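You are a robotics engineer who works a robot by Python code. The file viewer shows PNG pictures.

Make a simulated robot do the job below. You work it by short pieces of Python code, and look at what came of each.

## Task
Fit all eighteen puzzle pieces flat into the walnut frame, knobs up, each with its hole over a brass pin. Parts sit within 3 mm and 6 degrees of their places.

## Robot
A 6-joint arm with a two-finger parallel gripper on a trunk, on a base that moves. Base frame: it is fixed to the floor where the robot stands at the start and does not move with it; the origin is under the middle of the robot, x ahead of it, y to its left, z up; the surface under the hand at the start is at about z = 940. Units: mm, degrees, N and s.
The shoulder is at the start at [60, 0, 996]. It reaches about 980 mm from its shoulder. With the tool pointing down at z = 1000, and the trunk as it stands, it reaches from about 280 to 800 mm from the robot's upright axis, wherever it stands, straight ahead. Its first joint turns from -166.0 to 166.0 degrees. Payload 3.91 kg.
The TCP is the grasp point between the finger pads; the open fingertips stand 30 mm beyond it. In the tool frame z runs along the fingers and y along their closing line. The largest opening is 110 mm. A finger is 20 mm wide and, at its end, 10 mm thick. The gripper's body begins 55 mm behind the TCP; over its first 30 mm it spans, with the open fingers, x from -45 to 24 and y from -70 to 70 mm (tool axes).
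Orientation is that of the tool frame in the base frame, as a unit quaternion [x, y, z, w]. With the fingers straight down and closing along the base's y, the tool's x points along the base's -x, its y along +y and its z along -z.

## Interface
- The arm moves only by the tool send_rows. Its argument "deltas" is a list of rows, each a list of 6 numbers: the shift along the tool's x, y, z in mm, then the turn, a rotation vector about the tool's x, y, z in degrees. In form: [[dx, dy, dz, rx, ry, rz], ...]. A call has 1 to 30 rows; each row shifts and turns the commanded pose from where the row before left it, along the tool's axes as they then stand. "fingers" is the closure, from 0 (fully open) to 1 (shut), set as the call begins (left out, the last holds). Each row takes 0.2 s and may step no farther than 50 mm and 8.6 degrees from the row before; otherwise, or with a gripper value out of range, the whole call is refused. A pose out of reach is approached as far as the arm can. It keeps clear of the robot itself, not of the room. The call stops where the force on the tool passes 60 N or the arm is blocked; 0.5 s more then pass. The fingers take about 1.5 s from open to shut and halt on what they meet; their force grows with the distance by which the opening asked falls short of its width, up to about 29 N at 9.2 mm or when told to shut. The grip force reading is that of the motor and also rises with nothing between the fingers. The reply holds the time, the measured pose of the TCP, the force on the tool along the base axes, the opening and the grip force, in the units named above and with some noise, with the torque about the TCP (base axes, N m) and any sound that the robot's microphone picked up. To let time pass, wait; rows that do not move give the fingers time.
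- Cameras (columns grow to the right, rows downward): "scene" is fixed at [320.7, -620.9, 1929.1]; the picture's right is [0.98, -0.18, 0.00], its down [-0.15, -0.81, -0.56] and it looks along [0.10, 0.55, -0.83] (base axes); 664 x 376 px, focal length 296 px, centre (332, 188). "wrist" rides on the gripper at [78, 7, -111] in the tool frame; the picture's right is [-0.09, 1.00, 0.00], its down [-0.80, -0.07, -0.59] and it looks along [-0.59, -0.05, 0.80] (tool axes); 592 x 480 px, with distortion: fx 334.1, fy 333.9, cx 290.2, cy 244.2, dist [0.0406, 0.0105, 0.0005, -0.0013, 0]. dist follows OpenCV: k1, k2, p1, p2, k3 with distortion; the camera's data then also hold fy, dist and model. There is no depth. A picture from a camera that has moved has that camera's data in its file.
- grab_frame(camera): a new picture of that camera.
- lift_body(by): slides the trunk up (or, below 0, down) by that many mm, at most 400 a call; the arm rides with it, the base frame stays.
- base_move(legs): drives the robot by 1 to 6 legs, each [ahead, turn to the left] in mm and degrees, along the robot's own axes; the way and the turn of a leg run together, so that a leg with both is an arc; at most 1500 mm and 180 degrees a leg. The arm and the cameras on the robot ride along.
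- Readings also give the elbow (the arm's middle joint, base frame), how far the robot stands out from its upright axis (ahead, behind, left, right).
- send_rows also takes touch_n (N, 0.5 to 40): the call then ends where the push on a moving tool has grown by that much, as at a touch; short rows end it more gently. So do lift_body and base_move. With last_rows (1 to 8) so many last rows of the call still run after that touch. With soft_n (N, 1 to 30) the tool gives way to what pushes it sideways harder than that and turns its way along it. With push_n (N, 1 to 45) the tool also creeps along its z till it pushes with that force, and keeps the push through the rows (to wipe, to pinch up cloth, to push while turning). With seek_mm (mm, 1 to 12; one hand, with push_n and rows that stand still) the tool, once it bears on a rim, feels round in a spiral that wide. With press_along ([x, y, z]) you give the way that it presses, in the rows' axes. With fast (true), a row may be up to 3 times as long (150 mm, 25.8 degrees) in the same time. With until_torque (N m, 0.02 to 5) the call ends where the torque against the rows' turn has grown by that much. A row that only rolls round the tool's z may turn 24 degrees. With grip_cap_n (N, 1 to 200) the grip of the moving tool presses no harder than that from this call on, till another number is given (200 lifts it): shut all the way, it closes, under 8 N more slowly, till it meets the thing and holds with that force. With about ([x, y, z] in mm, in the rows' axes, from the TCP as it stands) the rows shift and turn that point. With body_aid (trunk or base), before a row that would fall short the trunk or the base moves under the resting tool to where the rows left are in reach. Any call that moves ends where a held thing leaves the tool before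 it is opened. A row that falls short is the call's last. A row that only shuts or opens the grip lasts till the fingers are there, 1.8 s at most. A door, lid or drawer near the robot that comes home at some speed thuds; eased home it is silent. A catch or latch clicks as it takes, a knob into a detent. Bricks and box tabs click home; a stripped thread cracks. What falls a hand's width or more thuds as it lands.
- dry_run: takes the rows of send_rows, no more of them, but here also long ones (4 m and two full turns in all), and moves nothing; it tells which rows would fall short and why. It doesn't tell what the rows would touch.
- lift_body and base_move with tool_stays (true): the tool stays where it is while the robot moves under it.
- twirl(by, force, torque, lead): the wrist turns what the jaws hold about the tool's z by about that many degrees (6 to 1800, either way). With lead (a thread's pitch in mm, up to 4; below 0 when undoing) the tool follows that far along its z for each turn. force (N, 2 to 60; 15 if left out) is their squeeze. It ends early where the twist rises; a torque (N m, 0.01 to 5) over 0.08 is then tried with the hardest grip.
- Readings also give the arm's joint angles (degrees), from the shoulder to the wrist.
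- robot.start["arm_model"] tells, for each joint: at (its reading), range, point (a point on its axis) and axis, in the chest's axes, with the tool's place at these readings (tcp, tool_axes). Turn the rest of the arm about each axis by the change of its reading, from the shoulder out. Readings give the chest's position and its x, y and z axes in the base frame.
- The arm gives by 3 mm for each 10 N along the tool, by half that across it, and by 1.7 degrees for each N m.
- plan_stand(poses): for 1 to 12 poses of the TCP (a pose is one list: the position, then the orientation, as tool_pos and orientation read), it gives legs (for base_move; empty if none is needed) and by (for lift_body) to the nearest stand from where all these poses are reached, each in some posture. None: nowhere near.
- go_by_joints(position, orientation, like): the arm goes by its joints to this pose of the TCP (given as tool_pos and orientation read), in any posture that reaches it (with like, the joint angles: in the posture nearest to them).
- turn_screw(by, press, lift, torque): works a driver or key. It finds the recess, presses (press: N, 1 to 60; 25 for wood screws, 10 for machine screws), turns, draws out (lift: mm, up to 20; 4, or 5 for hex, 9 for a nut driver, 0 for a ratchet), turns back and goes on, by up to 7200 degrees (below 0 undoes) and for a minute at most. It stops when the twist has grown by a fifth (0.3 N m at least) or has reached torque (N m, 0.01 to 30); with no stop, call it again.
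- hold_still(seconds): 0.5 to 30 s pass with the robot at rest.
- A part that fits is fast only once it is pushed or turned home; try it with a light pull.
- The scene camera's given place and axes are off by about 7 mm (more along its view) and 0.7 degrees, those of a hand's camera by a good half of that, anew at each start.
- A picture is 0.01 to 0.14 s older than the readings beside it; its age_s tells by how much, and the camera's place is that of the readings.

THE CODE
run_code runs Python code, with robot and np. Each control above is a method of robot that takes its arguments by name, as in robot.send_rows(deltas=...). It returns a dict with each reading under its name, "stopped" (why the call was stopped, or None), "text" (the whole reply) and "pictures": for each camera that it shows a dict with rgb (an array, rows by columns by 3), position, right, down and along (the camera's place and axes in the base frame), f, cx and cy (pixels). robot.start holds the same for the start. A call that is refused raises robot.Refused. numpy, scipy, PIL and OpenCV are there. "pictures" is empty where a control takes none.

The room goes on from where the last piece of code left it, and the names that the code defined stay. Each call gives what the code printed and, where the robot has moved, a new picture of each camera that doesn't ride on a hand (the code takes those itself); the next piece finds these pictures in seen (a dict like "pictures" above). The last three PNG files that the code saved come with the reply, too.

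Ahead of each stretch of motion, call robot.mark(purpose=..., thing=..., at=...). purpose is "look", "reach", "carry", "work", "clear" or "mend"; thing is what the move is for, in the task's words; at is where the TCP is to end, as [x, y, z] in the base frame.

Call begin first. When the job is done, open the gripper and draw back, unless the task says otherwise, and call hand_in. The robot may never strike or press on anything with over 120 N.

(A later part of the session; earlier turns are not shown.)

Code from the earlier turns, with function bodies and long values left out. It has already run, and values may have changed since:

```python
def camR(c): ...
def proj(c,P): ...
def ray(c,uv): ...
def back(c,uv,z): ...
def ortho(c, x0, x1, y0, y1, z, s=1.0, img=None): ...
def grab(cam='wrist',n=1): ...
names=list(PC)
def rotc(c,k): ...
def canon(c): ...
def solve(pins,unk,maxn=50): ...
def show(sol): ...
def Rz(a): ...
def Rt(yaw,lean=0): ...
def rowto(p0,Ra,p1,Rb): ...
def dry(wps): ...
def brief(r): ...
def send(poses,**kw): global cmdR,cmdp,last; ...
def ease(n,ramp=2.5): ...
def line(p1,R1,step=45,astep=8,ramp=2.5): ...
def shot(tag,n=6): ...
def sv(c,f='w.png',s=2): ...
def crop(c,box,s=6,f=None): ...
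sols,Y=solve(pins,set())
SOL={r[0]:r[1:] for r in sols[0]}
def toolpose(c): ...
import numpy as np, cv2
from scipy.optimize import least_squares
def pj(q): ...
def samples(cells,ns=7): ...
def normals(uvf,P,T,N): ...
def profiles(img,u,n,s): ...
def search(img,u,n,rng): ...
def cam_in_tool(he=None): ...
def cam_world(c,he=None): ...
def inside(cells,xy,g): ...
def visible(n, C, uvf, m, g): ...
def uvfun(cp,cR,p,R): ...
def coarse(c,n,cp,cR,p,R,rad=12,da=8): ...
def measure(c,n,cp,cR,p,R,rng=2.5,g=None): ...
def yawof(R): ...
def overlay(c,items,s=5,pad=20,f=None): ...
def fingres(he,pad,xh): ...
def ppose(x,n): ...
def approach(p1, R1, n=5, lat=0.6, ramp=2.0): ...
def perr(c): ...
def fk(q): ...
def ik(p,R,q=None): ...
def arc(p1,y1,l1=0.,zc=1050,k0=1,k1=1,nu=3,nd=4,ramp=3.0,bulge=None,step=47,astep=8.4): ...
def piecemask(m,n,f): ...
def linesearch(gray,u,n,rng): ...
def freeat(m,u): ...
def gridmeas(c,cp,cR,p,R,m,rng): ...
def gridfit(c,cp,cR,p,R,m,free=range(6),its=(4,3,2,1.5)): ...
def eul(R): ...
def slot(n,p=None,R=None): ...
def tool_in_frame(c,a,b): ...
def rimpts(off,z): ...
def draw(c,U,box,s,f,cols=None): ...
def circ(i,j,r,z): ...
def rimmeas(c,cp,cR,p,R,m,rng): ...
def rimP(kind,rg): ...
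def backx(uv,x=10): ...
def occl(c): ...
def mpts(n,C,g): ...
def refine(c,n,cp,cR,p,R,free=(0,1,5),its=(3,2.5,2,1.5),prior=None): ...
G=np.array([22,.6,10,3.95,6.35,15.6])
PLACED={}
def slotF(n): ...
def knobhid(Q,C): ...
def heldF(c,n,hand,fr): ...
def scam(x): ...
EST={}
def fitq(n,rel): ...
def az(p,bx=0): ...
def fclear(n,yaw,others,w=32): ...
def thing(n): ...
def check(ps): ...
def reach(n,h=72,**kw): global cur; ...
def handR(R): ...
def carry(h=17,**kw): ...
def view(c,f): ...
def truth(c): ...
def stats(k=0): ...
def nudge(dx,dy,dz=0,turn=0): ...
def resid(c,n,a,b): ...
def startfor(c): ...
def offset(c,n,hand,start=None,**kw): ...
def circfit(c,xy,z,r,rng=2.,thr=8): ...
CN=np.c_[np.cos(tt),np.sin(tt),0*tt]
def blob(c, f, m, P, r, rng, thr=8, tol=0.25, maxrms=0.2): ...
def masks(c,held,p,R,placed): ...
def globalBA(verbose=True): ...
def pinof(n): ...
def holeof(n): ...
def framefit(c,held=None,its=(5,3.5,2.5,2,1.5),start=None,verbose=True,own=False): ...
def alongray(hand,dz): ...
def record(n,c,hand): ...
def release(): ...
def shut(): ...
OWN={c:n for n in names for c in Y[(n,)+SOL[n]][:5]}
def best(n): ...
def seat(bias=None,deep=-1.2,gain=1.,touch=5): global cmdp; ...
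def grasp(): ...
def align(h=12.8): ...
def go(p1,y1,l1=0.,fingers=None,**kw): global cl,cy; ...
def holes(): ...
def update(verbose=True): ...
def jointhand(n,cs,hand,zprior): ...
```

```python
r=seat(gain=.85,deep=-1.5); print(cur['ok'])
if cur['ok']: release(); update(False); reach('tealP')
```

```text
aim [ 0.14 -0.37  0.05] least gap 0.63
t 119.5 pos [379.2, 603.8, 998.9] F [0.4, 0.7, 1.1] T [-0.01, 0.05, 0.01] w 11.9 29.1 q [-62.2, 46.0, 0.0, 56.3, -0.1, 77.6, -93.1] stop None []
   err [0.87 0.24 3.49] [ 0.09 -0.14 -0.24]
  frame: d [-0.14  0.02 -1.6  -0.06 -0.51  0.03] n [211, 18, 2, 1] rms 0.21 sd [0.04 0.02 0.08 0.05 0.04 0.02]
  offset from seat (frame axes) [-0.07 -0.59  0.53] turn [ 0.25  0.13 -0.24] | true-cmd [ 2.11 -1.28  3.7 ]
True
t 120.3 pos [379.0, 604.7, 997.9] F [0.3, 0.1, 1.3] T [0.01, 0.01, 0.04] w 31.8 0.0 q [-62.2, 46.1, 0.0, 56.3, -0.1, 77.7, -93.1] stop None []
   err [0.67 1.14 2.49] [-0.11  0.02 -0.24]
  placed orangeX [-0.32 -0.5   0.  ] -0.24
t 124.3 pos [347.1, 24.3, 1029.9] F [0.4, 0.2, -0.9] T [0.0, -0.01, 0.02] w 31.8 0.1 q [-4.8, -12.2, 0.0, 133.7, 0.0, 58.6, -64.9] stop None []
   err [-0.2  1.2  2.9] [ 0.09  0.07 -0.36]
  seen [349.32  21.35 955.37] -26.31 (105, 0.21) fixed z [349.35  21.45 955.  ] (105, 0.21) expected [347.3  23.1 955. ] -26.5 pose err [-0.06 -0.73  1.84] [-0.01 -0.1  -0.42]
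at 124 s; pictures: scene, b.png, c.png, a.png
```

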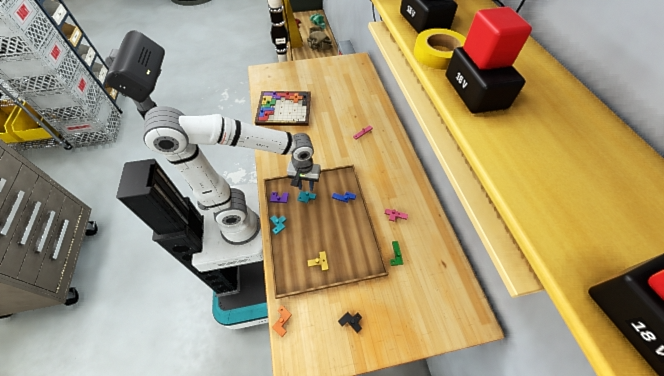

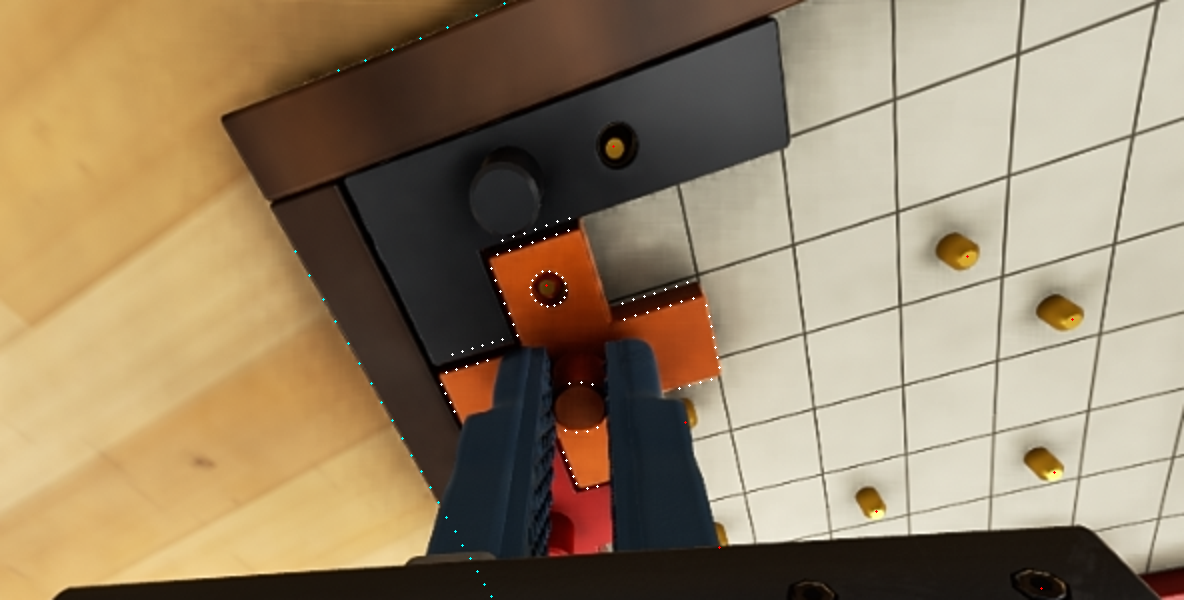

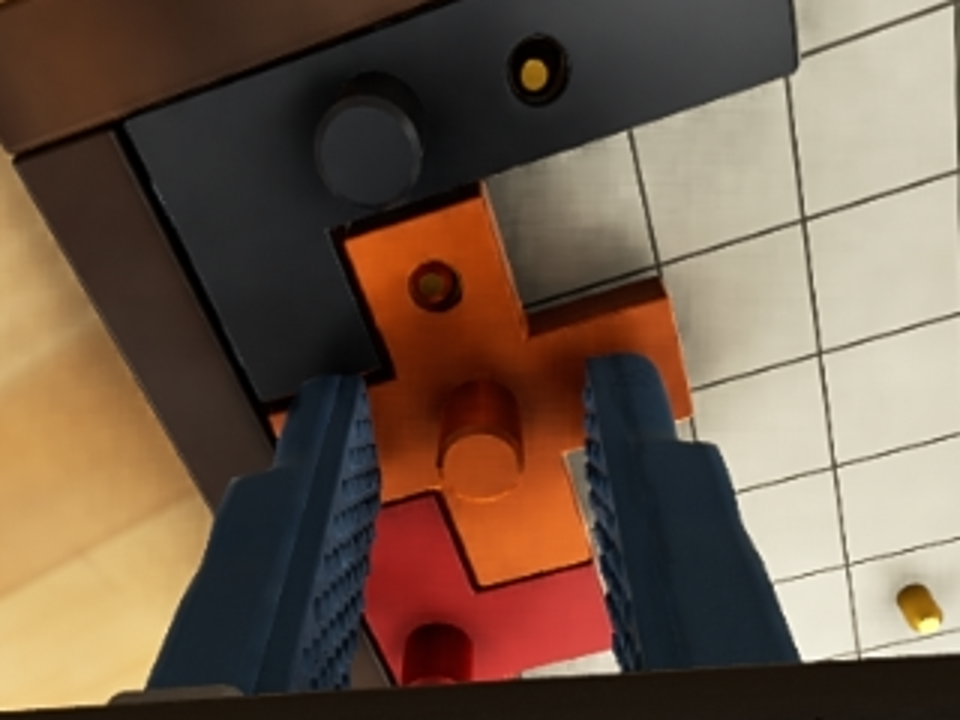

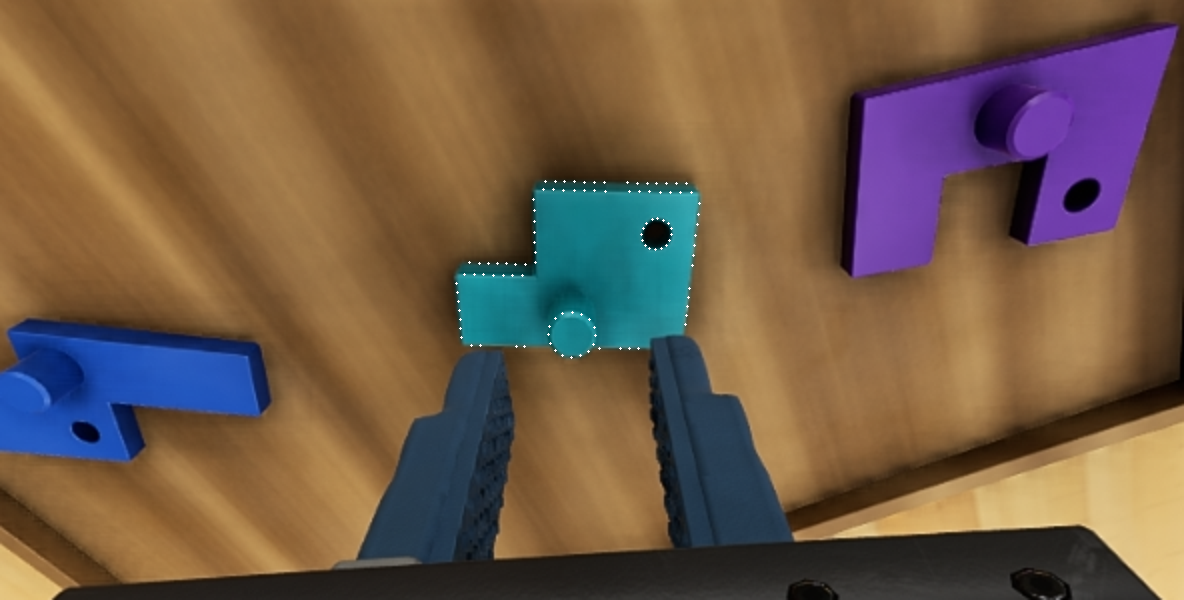

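```python
from scipy.optimize import minimize
def best(n,verbose=True):
    U=[k for k in names if k not in PLACED]; A=[];g0=[];who=[]
    def row(k,P,N):
        r_=P-slotF(k)[0][:2]; v=np.zeros(3*len(U)); i=3*U.index(k); v[i:i+3]=(N[0],N[1],np.radians(-r_[1]*N[0]+r_[0]*N[1])); return v
    for k in U:
        for (i,j) in Y[(k,)+SOL[k]][:5]:
            for a,b in((1,0),(-1,0),(0,1),(0,-1)):
                o=OWN.get((i+a,j+b))
                if o==k or (o in U and U.index(o)<U.index(k)): continue
                for u in(-.5,.5):
                    P=np.array([i+a*.5-b*u,j+b*.5+a*u])*22; N=np.array([a,b]); g=.6 if o is None else 1.2; v=row(k,P,N)
                    if o in PLACED: s0,R_=slotF(o); pa,pb=PLACED[o]; g+=((pa+pb@R_.T@(np.r_[P,10]-s0))[:2]-P)@N
                    elif o: v-=row(o,P,N)
                    A.append(v);g0.append(g);who.append(k==n and o not in U)
        for N in CN[::2,:2]: A.append(row(k,pinof(k),N));g0.append(1.);who.append(False)
    A,g0,who=np.array(A),np.array(g0),np.array(who)
    def f(x): e=np.exp(-(g0-A@x-.8)/.2); return e.sum()+3*x@x,A.T@e/.2+6*x
    x=minimize(f,np.zeros(A.shape[1]),jac=True).x; g=g0-A@x; xi=x[3*U.index(n):][:3]
    if verbose: print('  aim',xi.round(2),'least gap',g[who].min().round(2) if who.any() else None,'overall',g.min().round(2))
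    return xi
grasp(); carry(h=16); update(); best('tealP')
```

```text
t 125.3 pos [348.9, 23.2, 988.7] F [0.7, 0.3, -0.4] T [0.01, 0.0, -0.02] w 31.8 0.1 q [-4.7, -8.5, 0.0, 137.5, 0.0, 51.0, -65.0] stop None []
   err [-0.48  1.12  1.37] [ 0.09  0.07 -0.36]
  before grip [ 0.57 -0.23 32.49] (93, 0.25)
t 126.1 pos [349.0, 23.3, 988.6] F [0.2, 0.0, 0.8] T [-0.01, 0.04, 0.01] w 11.7 29.1 q [-4.7, -8.5, 0.0, 137.5, 0.0, 51.0, -65.0] stop None []
   err [-0.38  1.22  1.27] [ 0.09  0.07 -0.36]
  in hand [ 0.69  0.17 32.06] [  0.01   0.   -95.75] (94, 0.33)
t 130.0 pos [387.7, 538.9, 1013.2] F [0.6, -0.4, -0.9] T [0.01, 0.01, 0.03] w 11.7 29.6 q [-58.7, 36.0, 0.0, 72.0, 0.0, 71.8, -24.7] stop None []
   err [0.92 3.02 2.74] [ 0.16 -0.01 -0.53]
  now in hand [ 0.74 -0.07 32.06] -95.97 (93, 0.25) | free z [ 0.75 -0.06 32.  ] (93, 0.25)
  joint [ 0.95  0.05 31.5 ] -95.85
  frame: d [ 0.4  -1.68 -0.7  -0.28 -0.08 -0.11] n [197, 34, 1, 1] rms 0.17 sd [0.02 0.03 0.07 0.06 0.06 0.02]
  offset from seat (frame axes) [-0.16  1.4  17.76] turn [ 0.47 -0.04 -0.65] | true-cmd [1.57 0.33 2.81]
   greenW hole at placing [ 0.22 -0.39] seen [-0.01 -0.26] 7 [0.12 0.18]
   redZ hole at placing [ 0.53 -0.28] seen [0.09 0.16] 1 [0. 0.]
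   blueV hole at placing [-0.12  0.5 ] seen [-0.16  0.3 ] 6 [0.04 0.22]
   yellowP hole at placing [-0.03  0.39] seen [-0.1   0.25] 1 [0. 0.]
   purpleN hole at placing [-0.25  0.  ] seen [-0.34 -0.16] 1 [0. 0.]
   blackL hole at placing [ 0.05 -0.54] seen [ 0.05 -0.83] 2 [0.05 0.03]
  aim [-0.15 -0.2  -0.16] least gap 0.61 overall 0.61
at 130 s; pictures: scene, b.png
```

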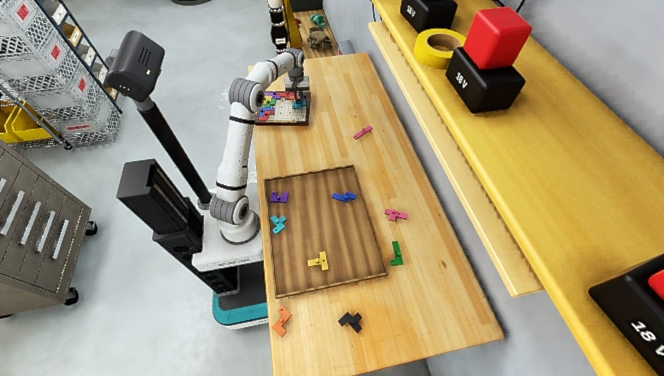

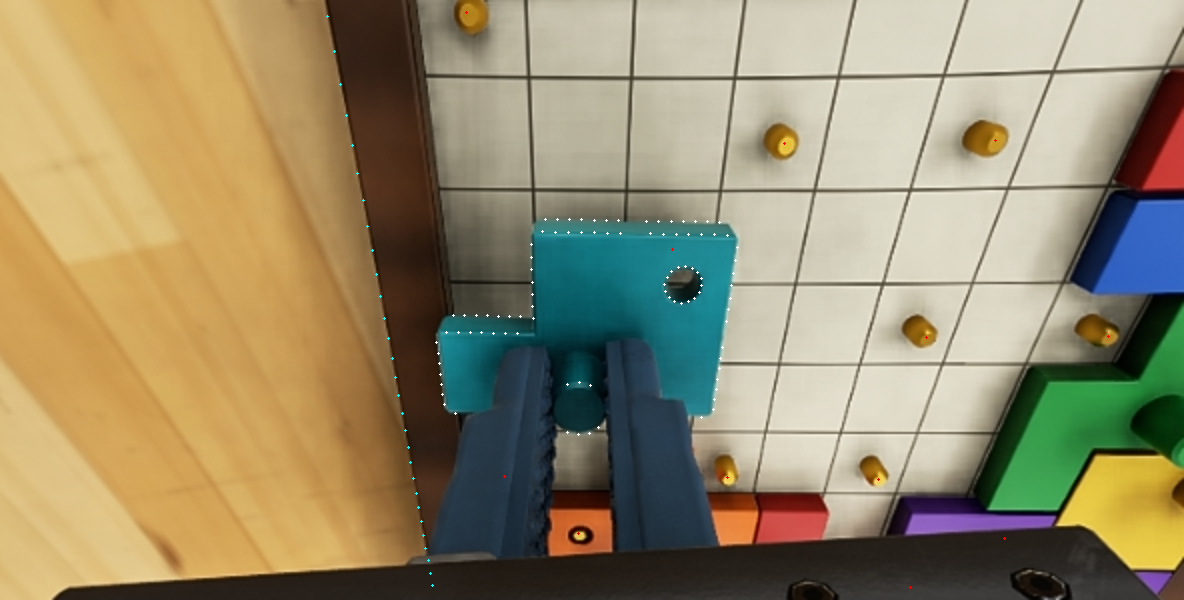

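```python
r=seat(bias=(-.2,-.4,-.1),gain=.88,deep=-1.5); print(cur['ok'])
if cur['ok']: release(); update(False); reach('pinkY')
```

```text
t 131.4 pos [388.3, 535.9, 996.4] F [0.3, 0.0, 5.5] T [-0.01, 0.06, 0.02] w 11.7 28.8 q [-58.6, 36.4, 0.0, 74.1, 0.0, 69.3, -25.3] stop None []
   err [1.88 1.56 5.21] [ 0.16 -0.01 -0.43]
  frame: d [-0.02 -1.   -2.81 -0.29 -0.07 -0.07] n [190, 32, 1, 0] rms 0.19 sd [0.02 0.03 0.07 0.05 0.05 0.02]
  offset from seat (frame axes) [ 0.18 -0.8   0.61] turn [ 0.46  0.01 -0.12] | true-cmd [ 1.83 -0.34  4.92]
True
t 132.6 pos [388.5, 536.1, 996.1] F [0.0, -0.4, 0.3] T [-0.02, -0.03, 0.02] w 31.7 0.2 q [-58.6, 36.4, 0.0, 74.1, 0.0, 69.3, -25.3] stop None []
   err [2.08 1.76 4.91] [ 0.16 -0.01 -0.43]
  placed tealP [ 0.18 -0.49  0.  ] -0.12
t 137.1 pos [655.9, -116.9, 1023.8] F [0.1, 0.0, 0.5] T [0.0, -0.01, -0.03] w 31.7 0.0 q [11.2, 32.3, 0.0, 76.8, 0.3, 70.9, -81.2] stop None []
   err [-2.15  0.36  1.8 ] [ 0.41  0.01 -0.11]
  seen [ 659.73 -117.55  949.02] -28.41 (119, 0.25) fixed z [ 659.5  -117.86  950.  ] (120, 0.27) expected [ 658.1 -117.3  950. ] -25.7 pose err [-1.03 -0.6   0.61] [ 0.31 -0.04 -0.17]
at 137 s; pictures: scene, b.png, c.png, a.png
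```

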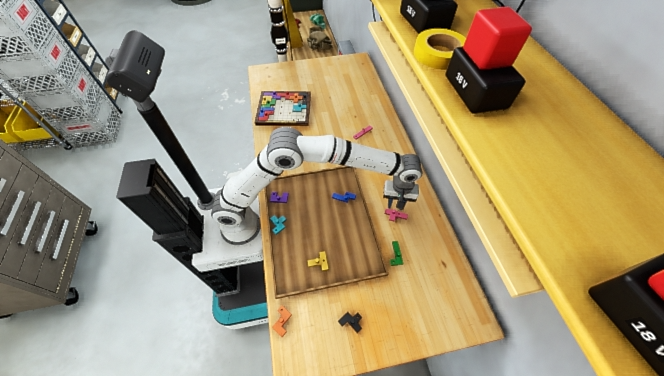

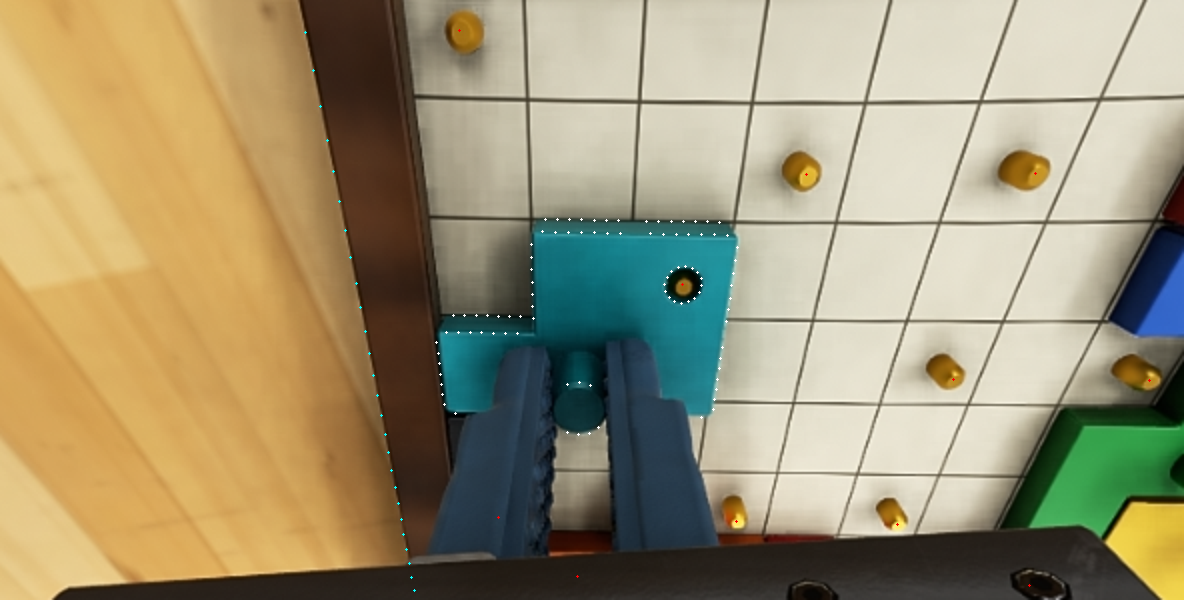

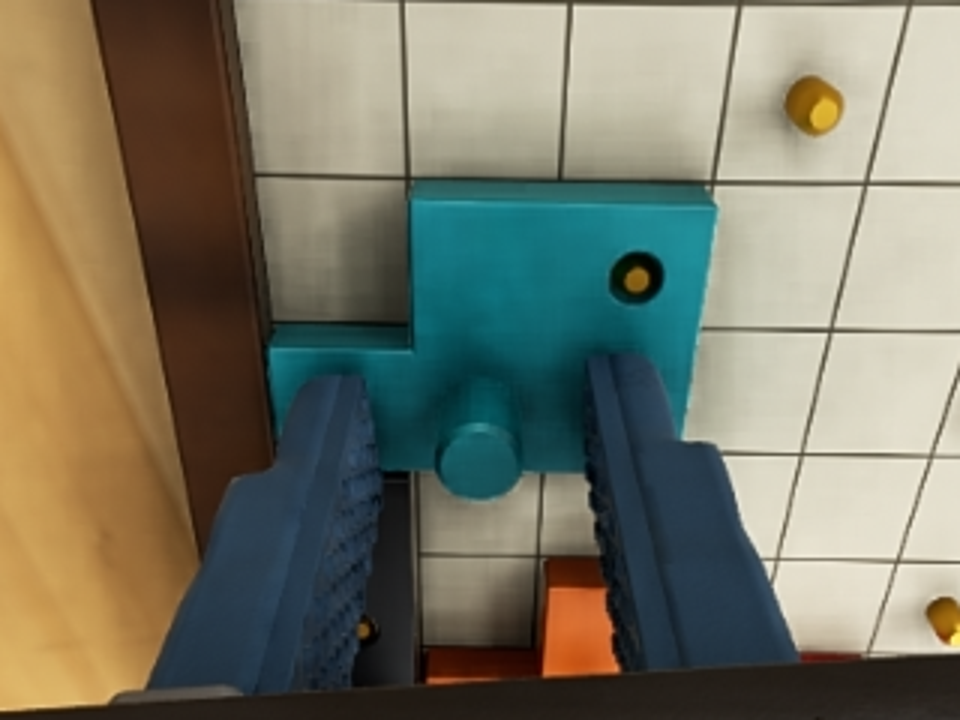

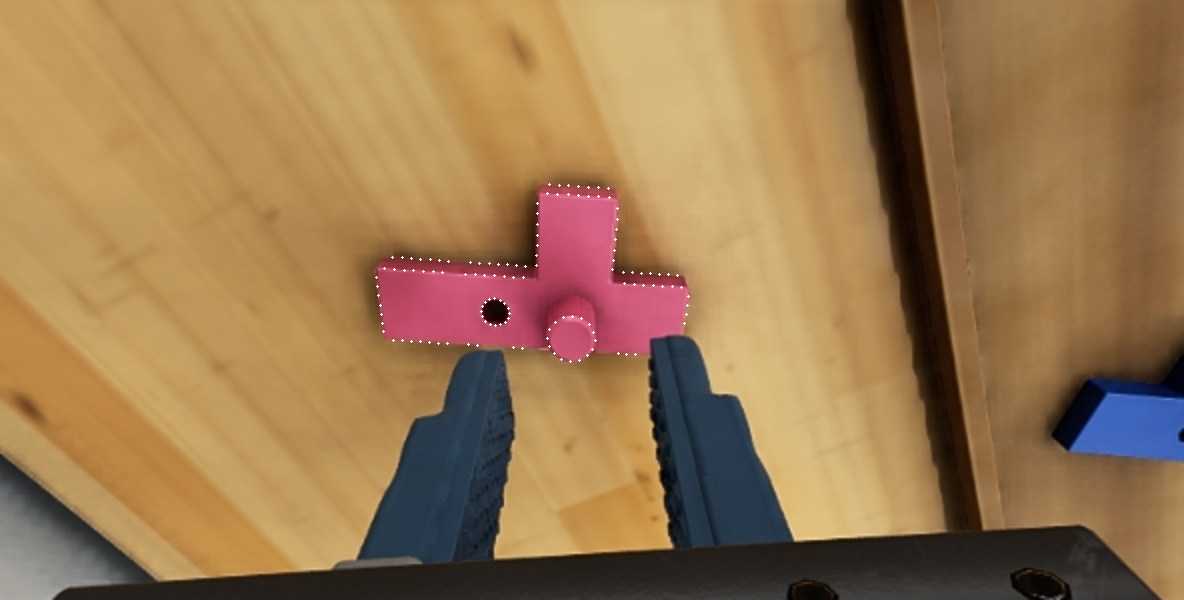

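```python
_jh2=jointhand
def jointhand(*a): return alongray(_jh2(*a),-.3)
FB=np.array([-1.5,.3,-2.0])
grasp(); carry(h=15.5,nu=4); update(); best('pinkY')
```

```text
t 138.4 pos [660.7, -115.4, 983.6] F [0.1, -0.2, 0.1] T [0.0, 0.03, 0.0] w 31.7 0.0 q [11.0, 34.4, 0.0, 79.5, 0.3, 66.0, -81.0] stop None []
   err [-0.06  1.55  1.39] [ 0.38 -0.15 -0.11]
  before grip [ 1.23  1.16 33.21] (92, 0.35)
t 139.1 pos [660.5, -115.3, 983.2] F [0.0, 0.1, 0.6] T [-0.02, -0.03, 0.06] w 12.0 28.8 q [11.0, 34.4, 0.0, 79.5, 0.3, 66.0, -81.0] stop None []
   err [-0.26  1.65  0.99] [ 0.38 -0.15 -0.11]
  in hand [ 1.33  0.2  32.75] [ -0.3    0.07 -98.22] (105, 0.31)
t 143.5 pos [400.8, 487.7, 1012.7] F [-0.1, -1.0, -1.0] T [-0.02, 0.0, -0.01] w 11.9 29.0 q [-55.1, 30.6, 0.0, 81.4, -0.1, 67.6, 59.0] stop None []
   err [0.37 1.15 2.45] [ 0.22 -0.35 -0.25]
  now in hand [ 1.27  0.19 32.75] -98.3 (104, 0.27) | free z [ 1.3   0.19 32.67] (104, 0.27)
  joint [ 1.33  0.19 32.65] -98.28
  frame: d [-0.22  0.83  1.12 -0.44 -0.03 -0.06] n [65, 43, 3, 2] rms 0.24 sd [0.03 0.03 0.09 0.06 0.11 0.02]
  offset from seat (frame axes) [ 0.41 -0.92 14.97] turn [ 0.68  0.02 -0.39] | true-cmd [ 1.48 -1.59  1.38]
   greenW hole at placing [ 0.22 -0.39] seen [-0.01 -0.26] 7 [0.12 0.18]
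   redZ hole at placing [ 0.53 -0.28] seen [0.09 0.16] 1 [0. 0.]
   blueV hole at placing [-0.12  0.5 ] seen [-0.16  0.3 ] 6 [0.04 0.22]
   yellowP hole at placing [-0.03  0.39] seen [-0.1   0.25] 1 [0. 0.]
   purpleN hole at placing [-0.25  0.  ] seen [-0.34 -0.16] 1 [0. 0.]
   blackL hole at placing [ 0.05 -0.54] seen [ 0.05 -0.83] 2 [0.05 0.03]
   orangeX hole at placing [-0.32 -0.59] seen [-0.42 -0.83] 1 [0. 0.]
   tealP hole at placing [ 0.13 -0.45] seen [ 0.03 -0.43] 2 [0.07 0.04]
  aim [-0.26 -0.01  0.05] least gap 0.59 overall 0.59
at 143 s; pictures: scene, b.png
```

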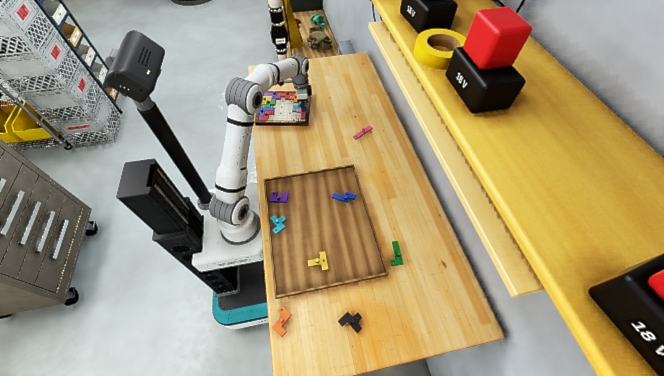

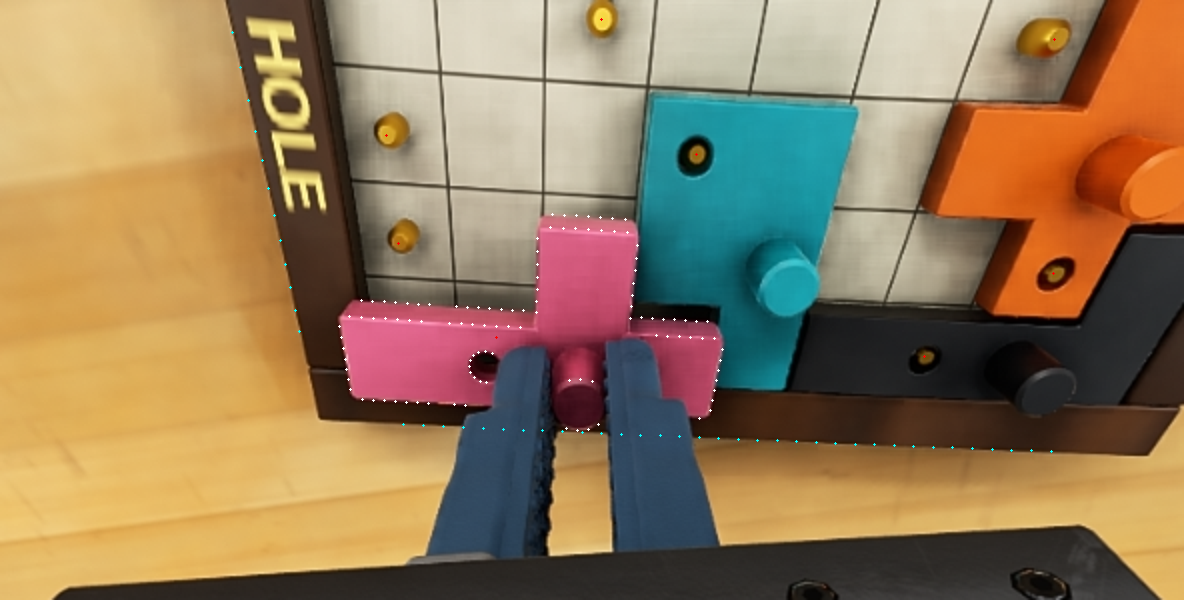

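```python
r=seat(bias=(-.4,.03,.05),gain=.75); print(cur['ok'])
if cur['ok']: release(); update(False); reach('greenL')
```

```text
t 144.9 pos [400.3, 488.1, 997.1] F [-0.7, 0.3, 0.3] T [-0.08, 0.02, 0.02] w 11.9 29.5 q [-55.1, 31.4, 0.0, 82.5, -0.1, 65.9, 59.0] stop None []
   err [0.32 0.73 3.02] [ 0.22 -0.24 -0.51]
  frame: d [-0.58  1.03 -0.41 -0.45  0.12 -0.  ] n [58, 44, 3, 2] rms 0.26 sd [0.02 0.03 0.08 0.05 0.1  0.02]
  offset from seat (frame axes) [ 0.05 -0.36  0.33] turn [ 0.59  0.01 -0.37] | true-cmd [ 1.69 -1.74  2.9 ]
True
t 145.7 pos [400.5, 488.2, 996.8] F [-0.5, 0.3, 0.4] T [0.01, 0.03, -0.01] w 31.9 0.0 q [-55.1, 31.4, 0.0, 82.5, -0.1, 65.9, 58.5] stop None []
   err [0.52 0.83 2.72] [ 0.11 -0.23  0.06]
  placed pinkY [ 0.21 -0.35  0.  ] -0.37
t 150.7 pos [621.9, -280.4, 1023.4] F [-0.3, -0.1, -0.2] T [0.02, 0.0, 0.0] w 31.9 0.1 q [26.6, 35.8, 0.0, 70.8, 0.3, 73.6, 13.5] stop None []
   err [-1.86  1.23  1.4 ] [ 0.29  0.14 -0.13]
  seen [ 622.98 -282.79  949.4 ] -5.54 (123, 0.19) fixed z [ 622.83 -282.62  950.  ] (123, 0.22) expected [ 623.8 -281.6  950. ] -4.7 pose err [-1.05  1.    0.82] [ 0.14  0.26 -0.13]
at 151 s; pictures: scene, b.png, c.png, a.png
```

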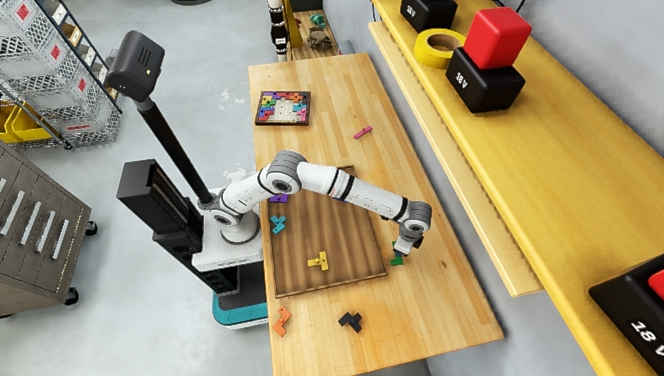

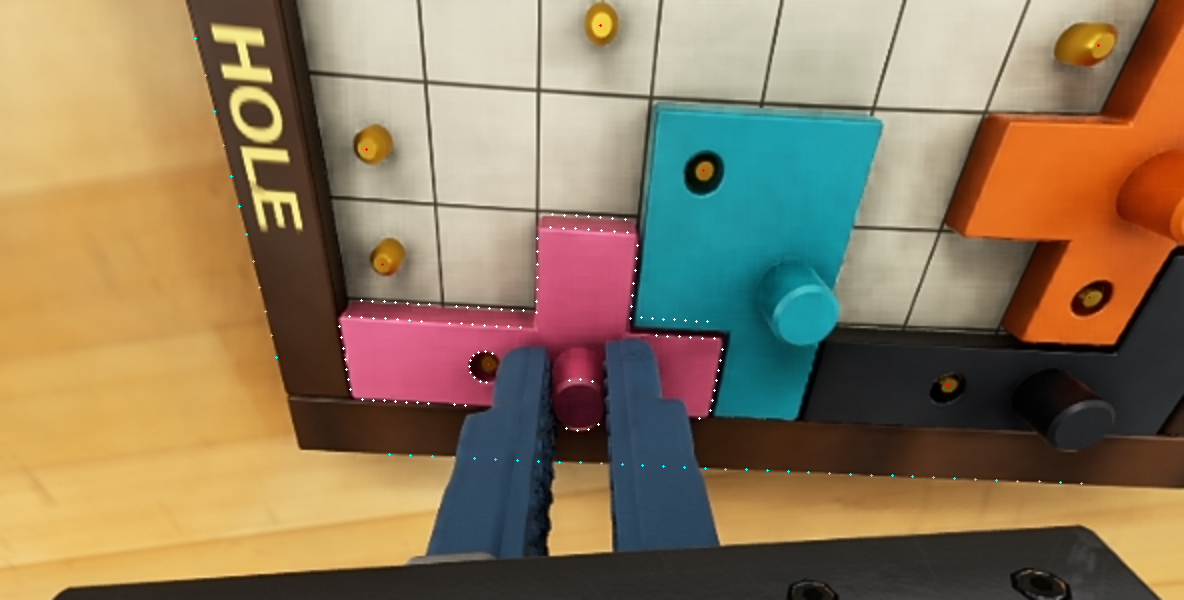

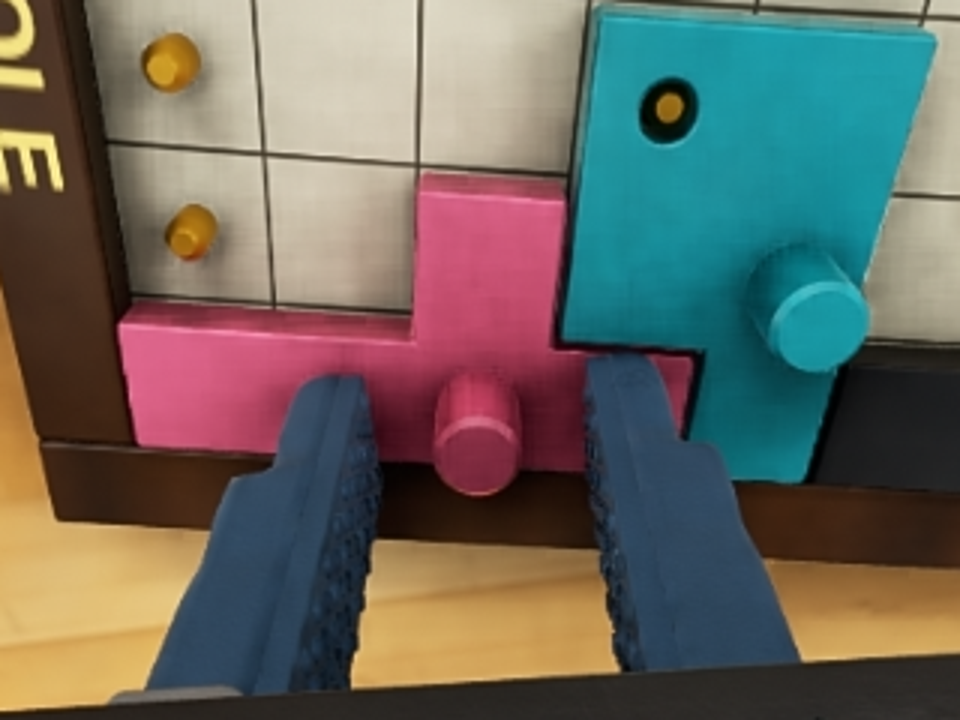

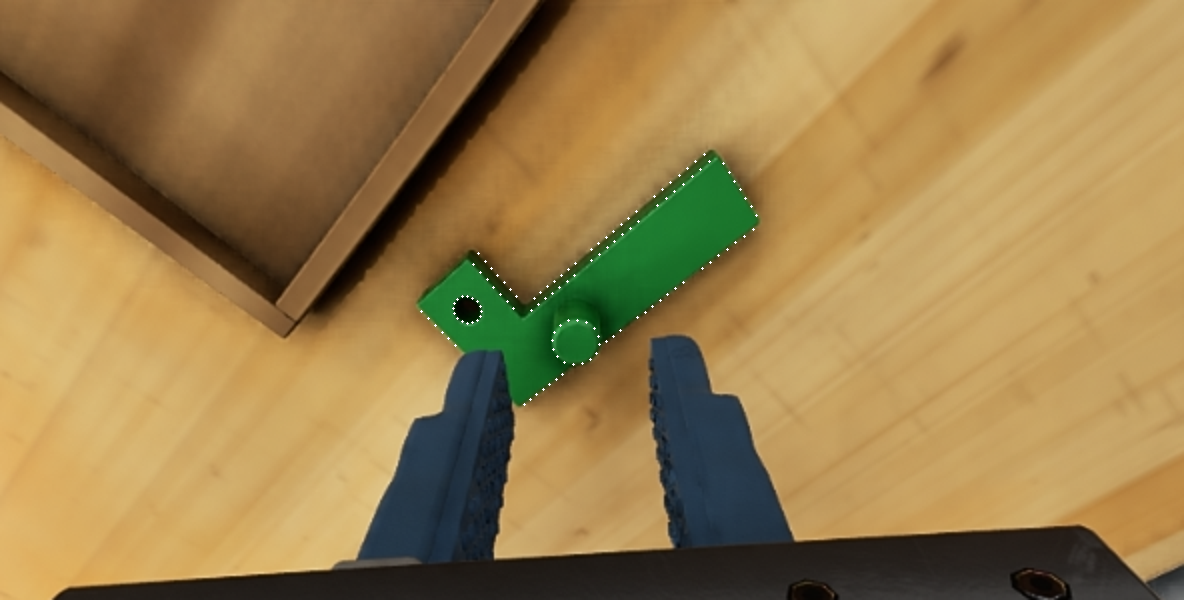

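```python
FB=np.array([-1.7,.9,-1.6])
grasp(); carry(h=16); update(False); best('greenL')
```

```text
t 151.9 pos [622.4, -283.0, 982.7] F [0.1, -0.4, 0.4] T [-0.03, 0.01, -0.02] w 31.9 0.0 q [26.8, 37.4, 0.0, 74.3, 0.2, 68.5, 13.2] stop None []
   err [-1.63  0.79  0.32] [ 0.29  0.14 -0.13]
  before grip [-0.54  1.1  33.96] (113, 0.13)
t 152.6 pos [622.6, -283.1, 982.5] F [0.9, -0.5, 0.1] T [0.01, -0.02, -0.02] w 12.0 29.2 q [26.8, 37.4, 0.0, 74.3, 0.3, 68.5, 13.2] stop None []
   err [-1.43  0.69  0.12] [ 0.29  0.14 -0.13]
  in hand [-0.42 -0.12 33.65] [-0.22 -0.09 34.3 ] (108, 0.13)
t 157.8 pos [349.7, 475.0, 1014.2] F [0.1, -0.3, -1.0] T [0.0, 0.0, 0.01] w 11.9 29.0 q [-58.5, 25.4, 0.0, 89.4, 0.2, 65.1, 14.5] stop None []
   err [-1.25  0.26  2.15] [0.21 0.09 0.07]
  now in hand [-0.36  0.06 33.65] 34.35 (106, 0.21) | free z [-0.32  0.05 33.54] (105, 0.21)
  joint [-0.4  -0.06 33.65] 34.3
  frame: d [ 0.39 -0.27 -0.46 -0.35  0.17 -0.1 ] n [180, 22, 1, 1] rms 0.16 sd [0.03 0.04 0.09 0.05 0.06 0.02]
  offset from seat (frame axes) [-0.62  0.11 16.96] turn [ 0.43 -0.23  0.02] | true-cmd [ 1.12 -0.88  2.56]
  aim [ 0.03  0.13 -0.03] least gap 0.72 overall 0.62
at 158 s; pictures: scene, b.png
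```

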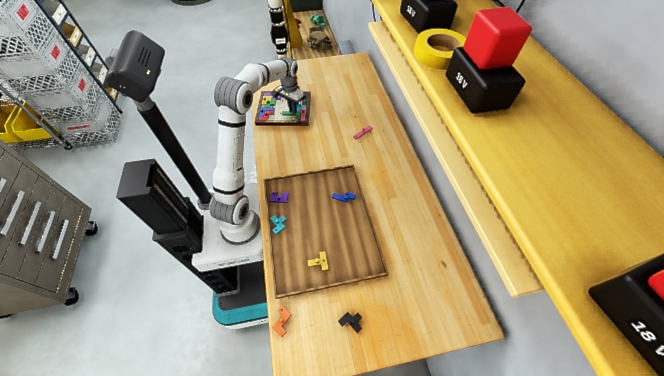

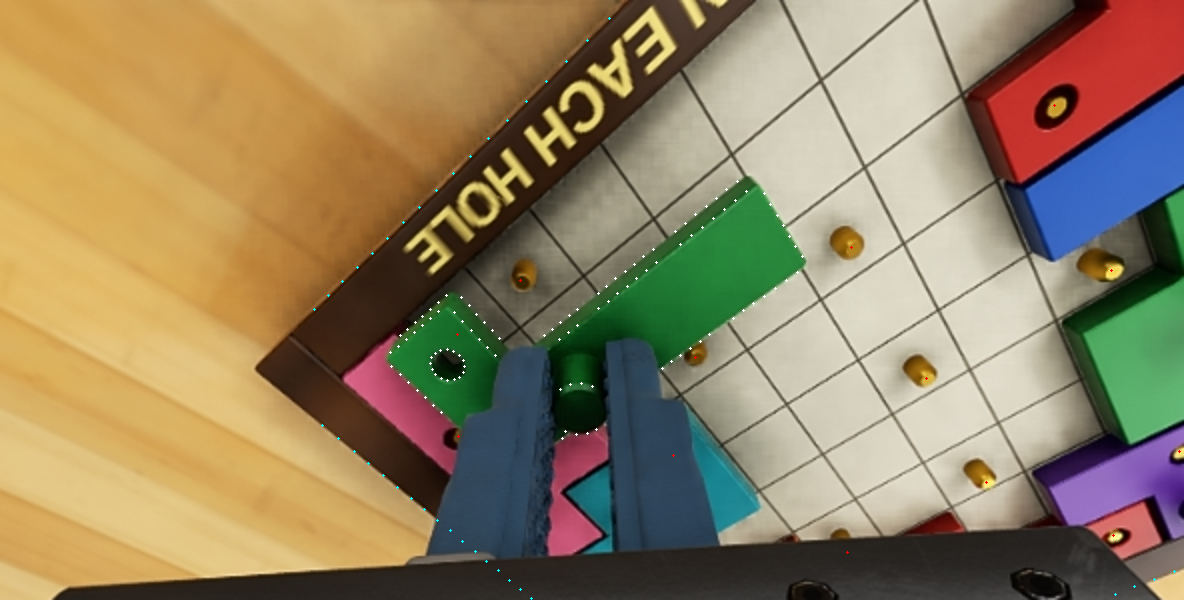

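```python
r=seat(bias=(-.2,.15,0),gain=.75); print(cur['ok'])
if cur['ok']: release(); update(False); reach('pinkI')
```

```text
t 159.3 pos [352.2, 475.6, 997.1] F [1.2, -0.2, 2.2] T [-0.06, 0.04, -0.02] w 11.9 28.4 q [-58.4, 26.3, 0.0, 90.9, 0.2, 62.8, 14.5] stop None []
   err [0.94 0.9  3.21] [0.28 0.23 0.08]
  frame: d [ 0.27  0.16 -1.15 -0.35  0.11 -0.08] n [156, 20, 2, 1] rms 0.25 sd [0.03 0.04 0.08 0.04 0.06 0.02]
  offset from seat (frame axes) [-0.11 -0.2  -0.51] turn [ 0.4  -0.19 -0.  ] | true-cmd [ 1.27 -1.24  3.24]
True
t 160.1 pos [351.3, 475.2, 996.2] F [-0.8, -1.2, -0.1] T [0.0, -0.01, -0.02] w 31.7 0.0 q [-58.6, 26.2, 0.0, 91.1, -0.3, 62.5, 14.9] stop None []
   err [0.04 0.5  2.31] [-0.13 -0.3   0.08]
  placed greenL [-0.27 -0.4  -0.  ] -0.0
t 163.0 pos [654.4, 318.4, 1023.9] F [-0.4, -0.5, -0.1] T [-0.01, 0.0, 0.0] w 31.7 0.0 q [-28.1, 43.3, 0.0, 57.4, 0.0, 78.9, 48.4] stop None []
   err [ 0.2  -0.06  1.9 ] [ 0.19 -0.27 -0.28]
  seen [652.91 321.66 950.13] 29.53 (128, 0.22) fixed z [652.93 321.63 950.  ] (128, 0.23) expected [654.2 318.5 950. ] 30.3 pose err [-0.56 -1.29  2.56] [ 0.15 -0.2  -0.33]
at 163 s; pictures: scene, b.png, c.png, a.png
```

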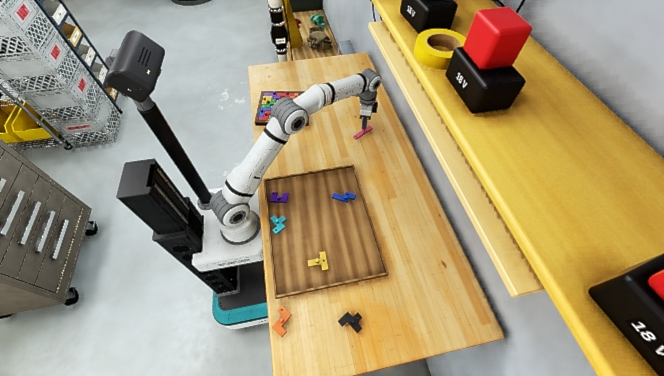

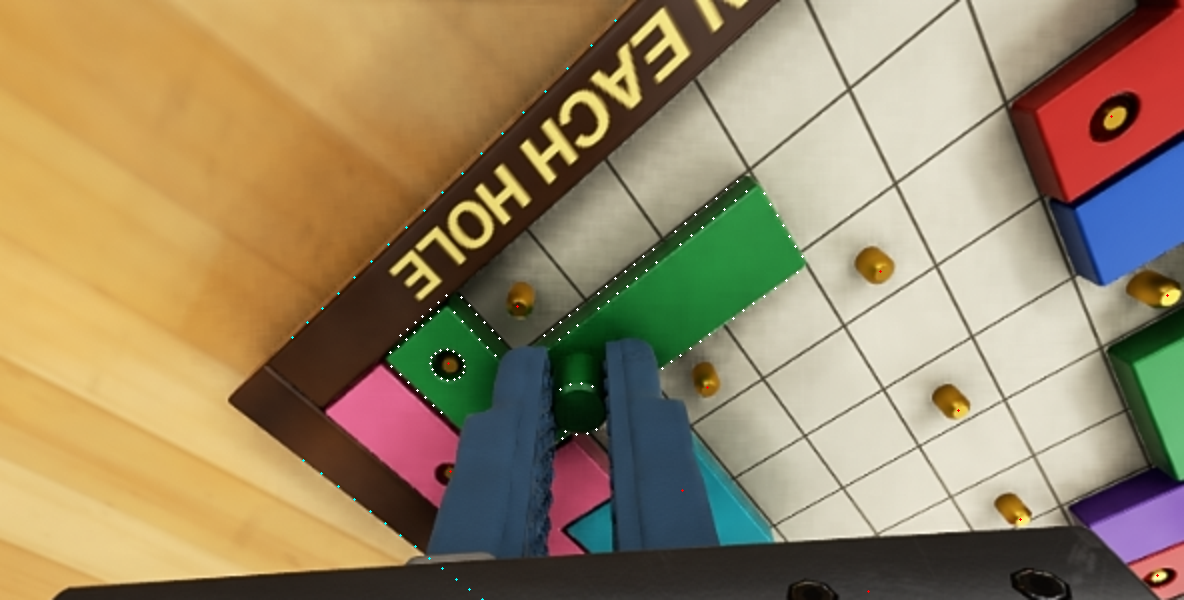

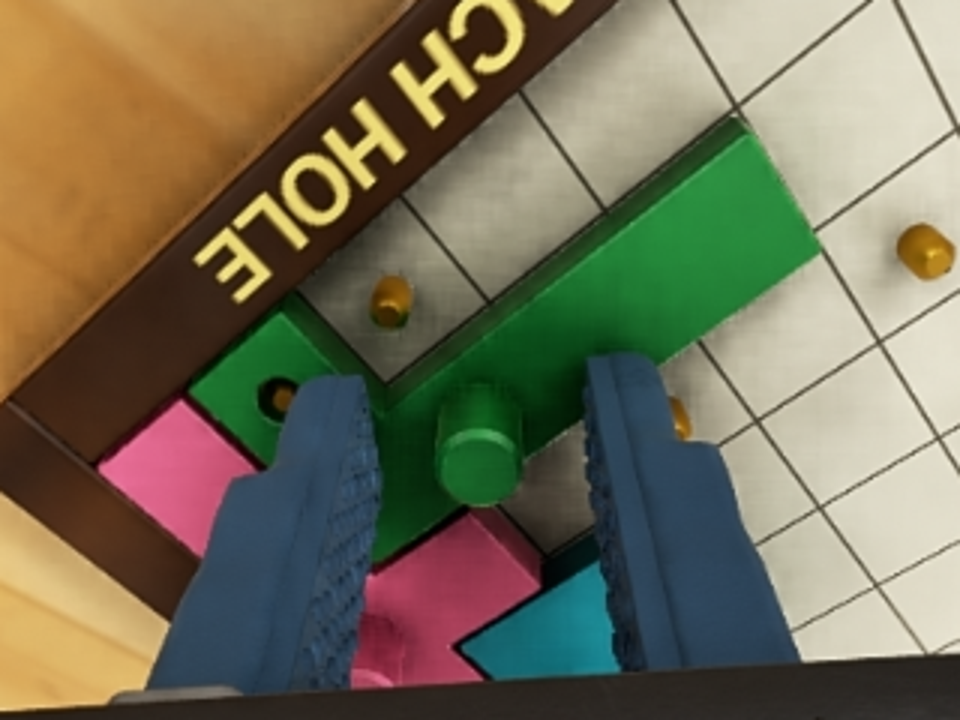

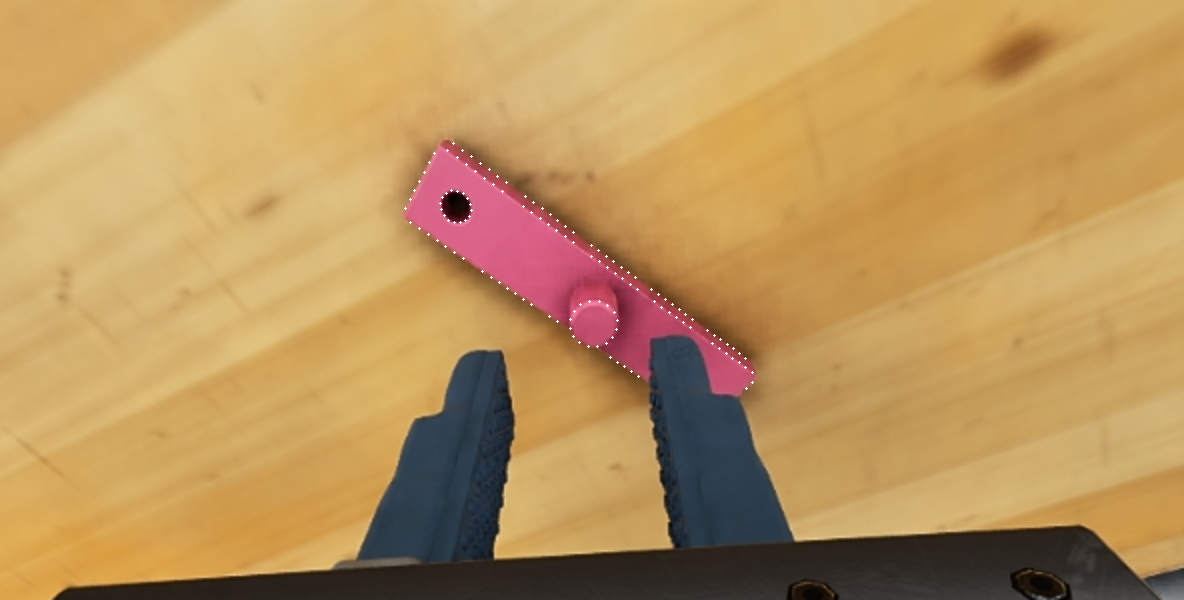

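```python
FB=np.array([-1.9,.8,-2.0])
grasp(); carry(h=16,nu=4); update(); best('pinkI')
```

```text
t 164.1 pos [653.1, 322.4, 983.7] F [-0.3, -0.6, -0.1] T [0.0, -0.01, -0.01] w 31.7 0.1 q [-28.6, 44.7, 0.0, 61.1, 0.0, 73.9, 48.7] stop None []
   err [-0.37 -0.55  2.33] [ 0.19 -0.27 -0.28]
  before grip [-0.15 -0.69 34.15] (94, 0.25)
t 165.1 pos [653.3, 322.5, 983.4] F [-0.1, -0.4, -0.1] T [-0.04, 0.02, -0.01] w 11.6 29.0 q [-28.6, 44.7, 0.0, 61.0, 0.0, 74.0, 48.7] stop None []
   err [-0.17 -0.45  2.03] [ 0.07 -0.25 -0.28]
  in hand [-0.08 -0.12 34.3 ] [ 0.06  0.33 49.83] (106, 0.24)
t 170.2 pos [303.4, 463.8, 1014.3] F [-0.4, 0.5, -1.0] T [0.0, -0.01, 0.02] w 11.6 28.7 q [-62.3, 20.7, 0.0, 96.6, -0.2, 62.4, -55.9] stop None []
   err [-0.08  1.55  2.  ] [ 0.04 -0.16 -0.05]
  now in hand [-0.13  0.02 34.3 ] 49.9 (102, 0.27) | free z [-0.08  0.03 34.17] (101, 0.27)
  joint [-0.03 -0.03 34.12] 49.86
  frame: d [ 0.95 -0.08 -0.09 -0.19 -0.8  -0.02] n [39, 39, 4, 2] rms 0.23 sd [0.05 0.07 0.17 0.08 0.08 0.03]
  offset from seat (frame axes) [-0.43  0.03 16.78] turn [0.36 0.17 0.08] | true-cmd [ 1.78 -0.9   2.6 ]
   greenW hole at placing [ 0.22 -0.39] seen [-0.01 -0.26] 7 [0.12 0.18]
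   redZ hole at placing [ 0.53 -0.28] seen [ 0.5  -0.42] 3 [0.21 0.3 ]
   blueV hole at placing [-0.12  0.5 ] seen [-0.16  0.3 ] 6 [0.04 0.22]
   yellowP hole at placing [-0.03  0.39] seen [-0.1   0.25] 1 [0. 0.]
   purpleN hole at placing [-0.25  0.  ] seen [-0.34 -0.16] 1 [0. 0.]
   blackL hole at placing [ 0.05 -0.54] seen [ 0.05 -0.83] 2 [0.05 0.03]
   orangeX hole at placing [-0.32 -0.59] seen [-0.41 -0.87] 2 [0.01 0.04]
   tealP hole at placing [ 0.13 -0.45] seen [ 0.07 -0.34] 4 [0.1  0.12]
   pinkY hole at placing [ 0.07 -0.35] seen [ 0.18 -0.38] 1 [0. 0.]
   greenL hole at placing [-0.27 -0.4 ] seen [-0.49 -0.23] 1 [0. 0.]
  aim [-0.07  0.2  -0.12] least gap 0.67 overall 0.62
at 170 s; pictures: scene, b.png
```

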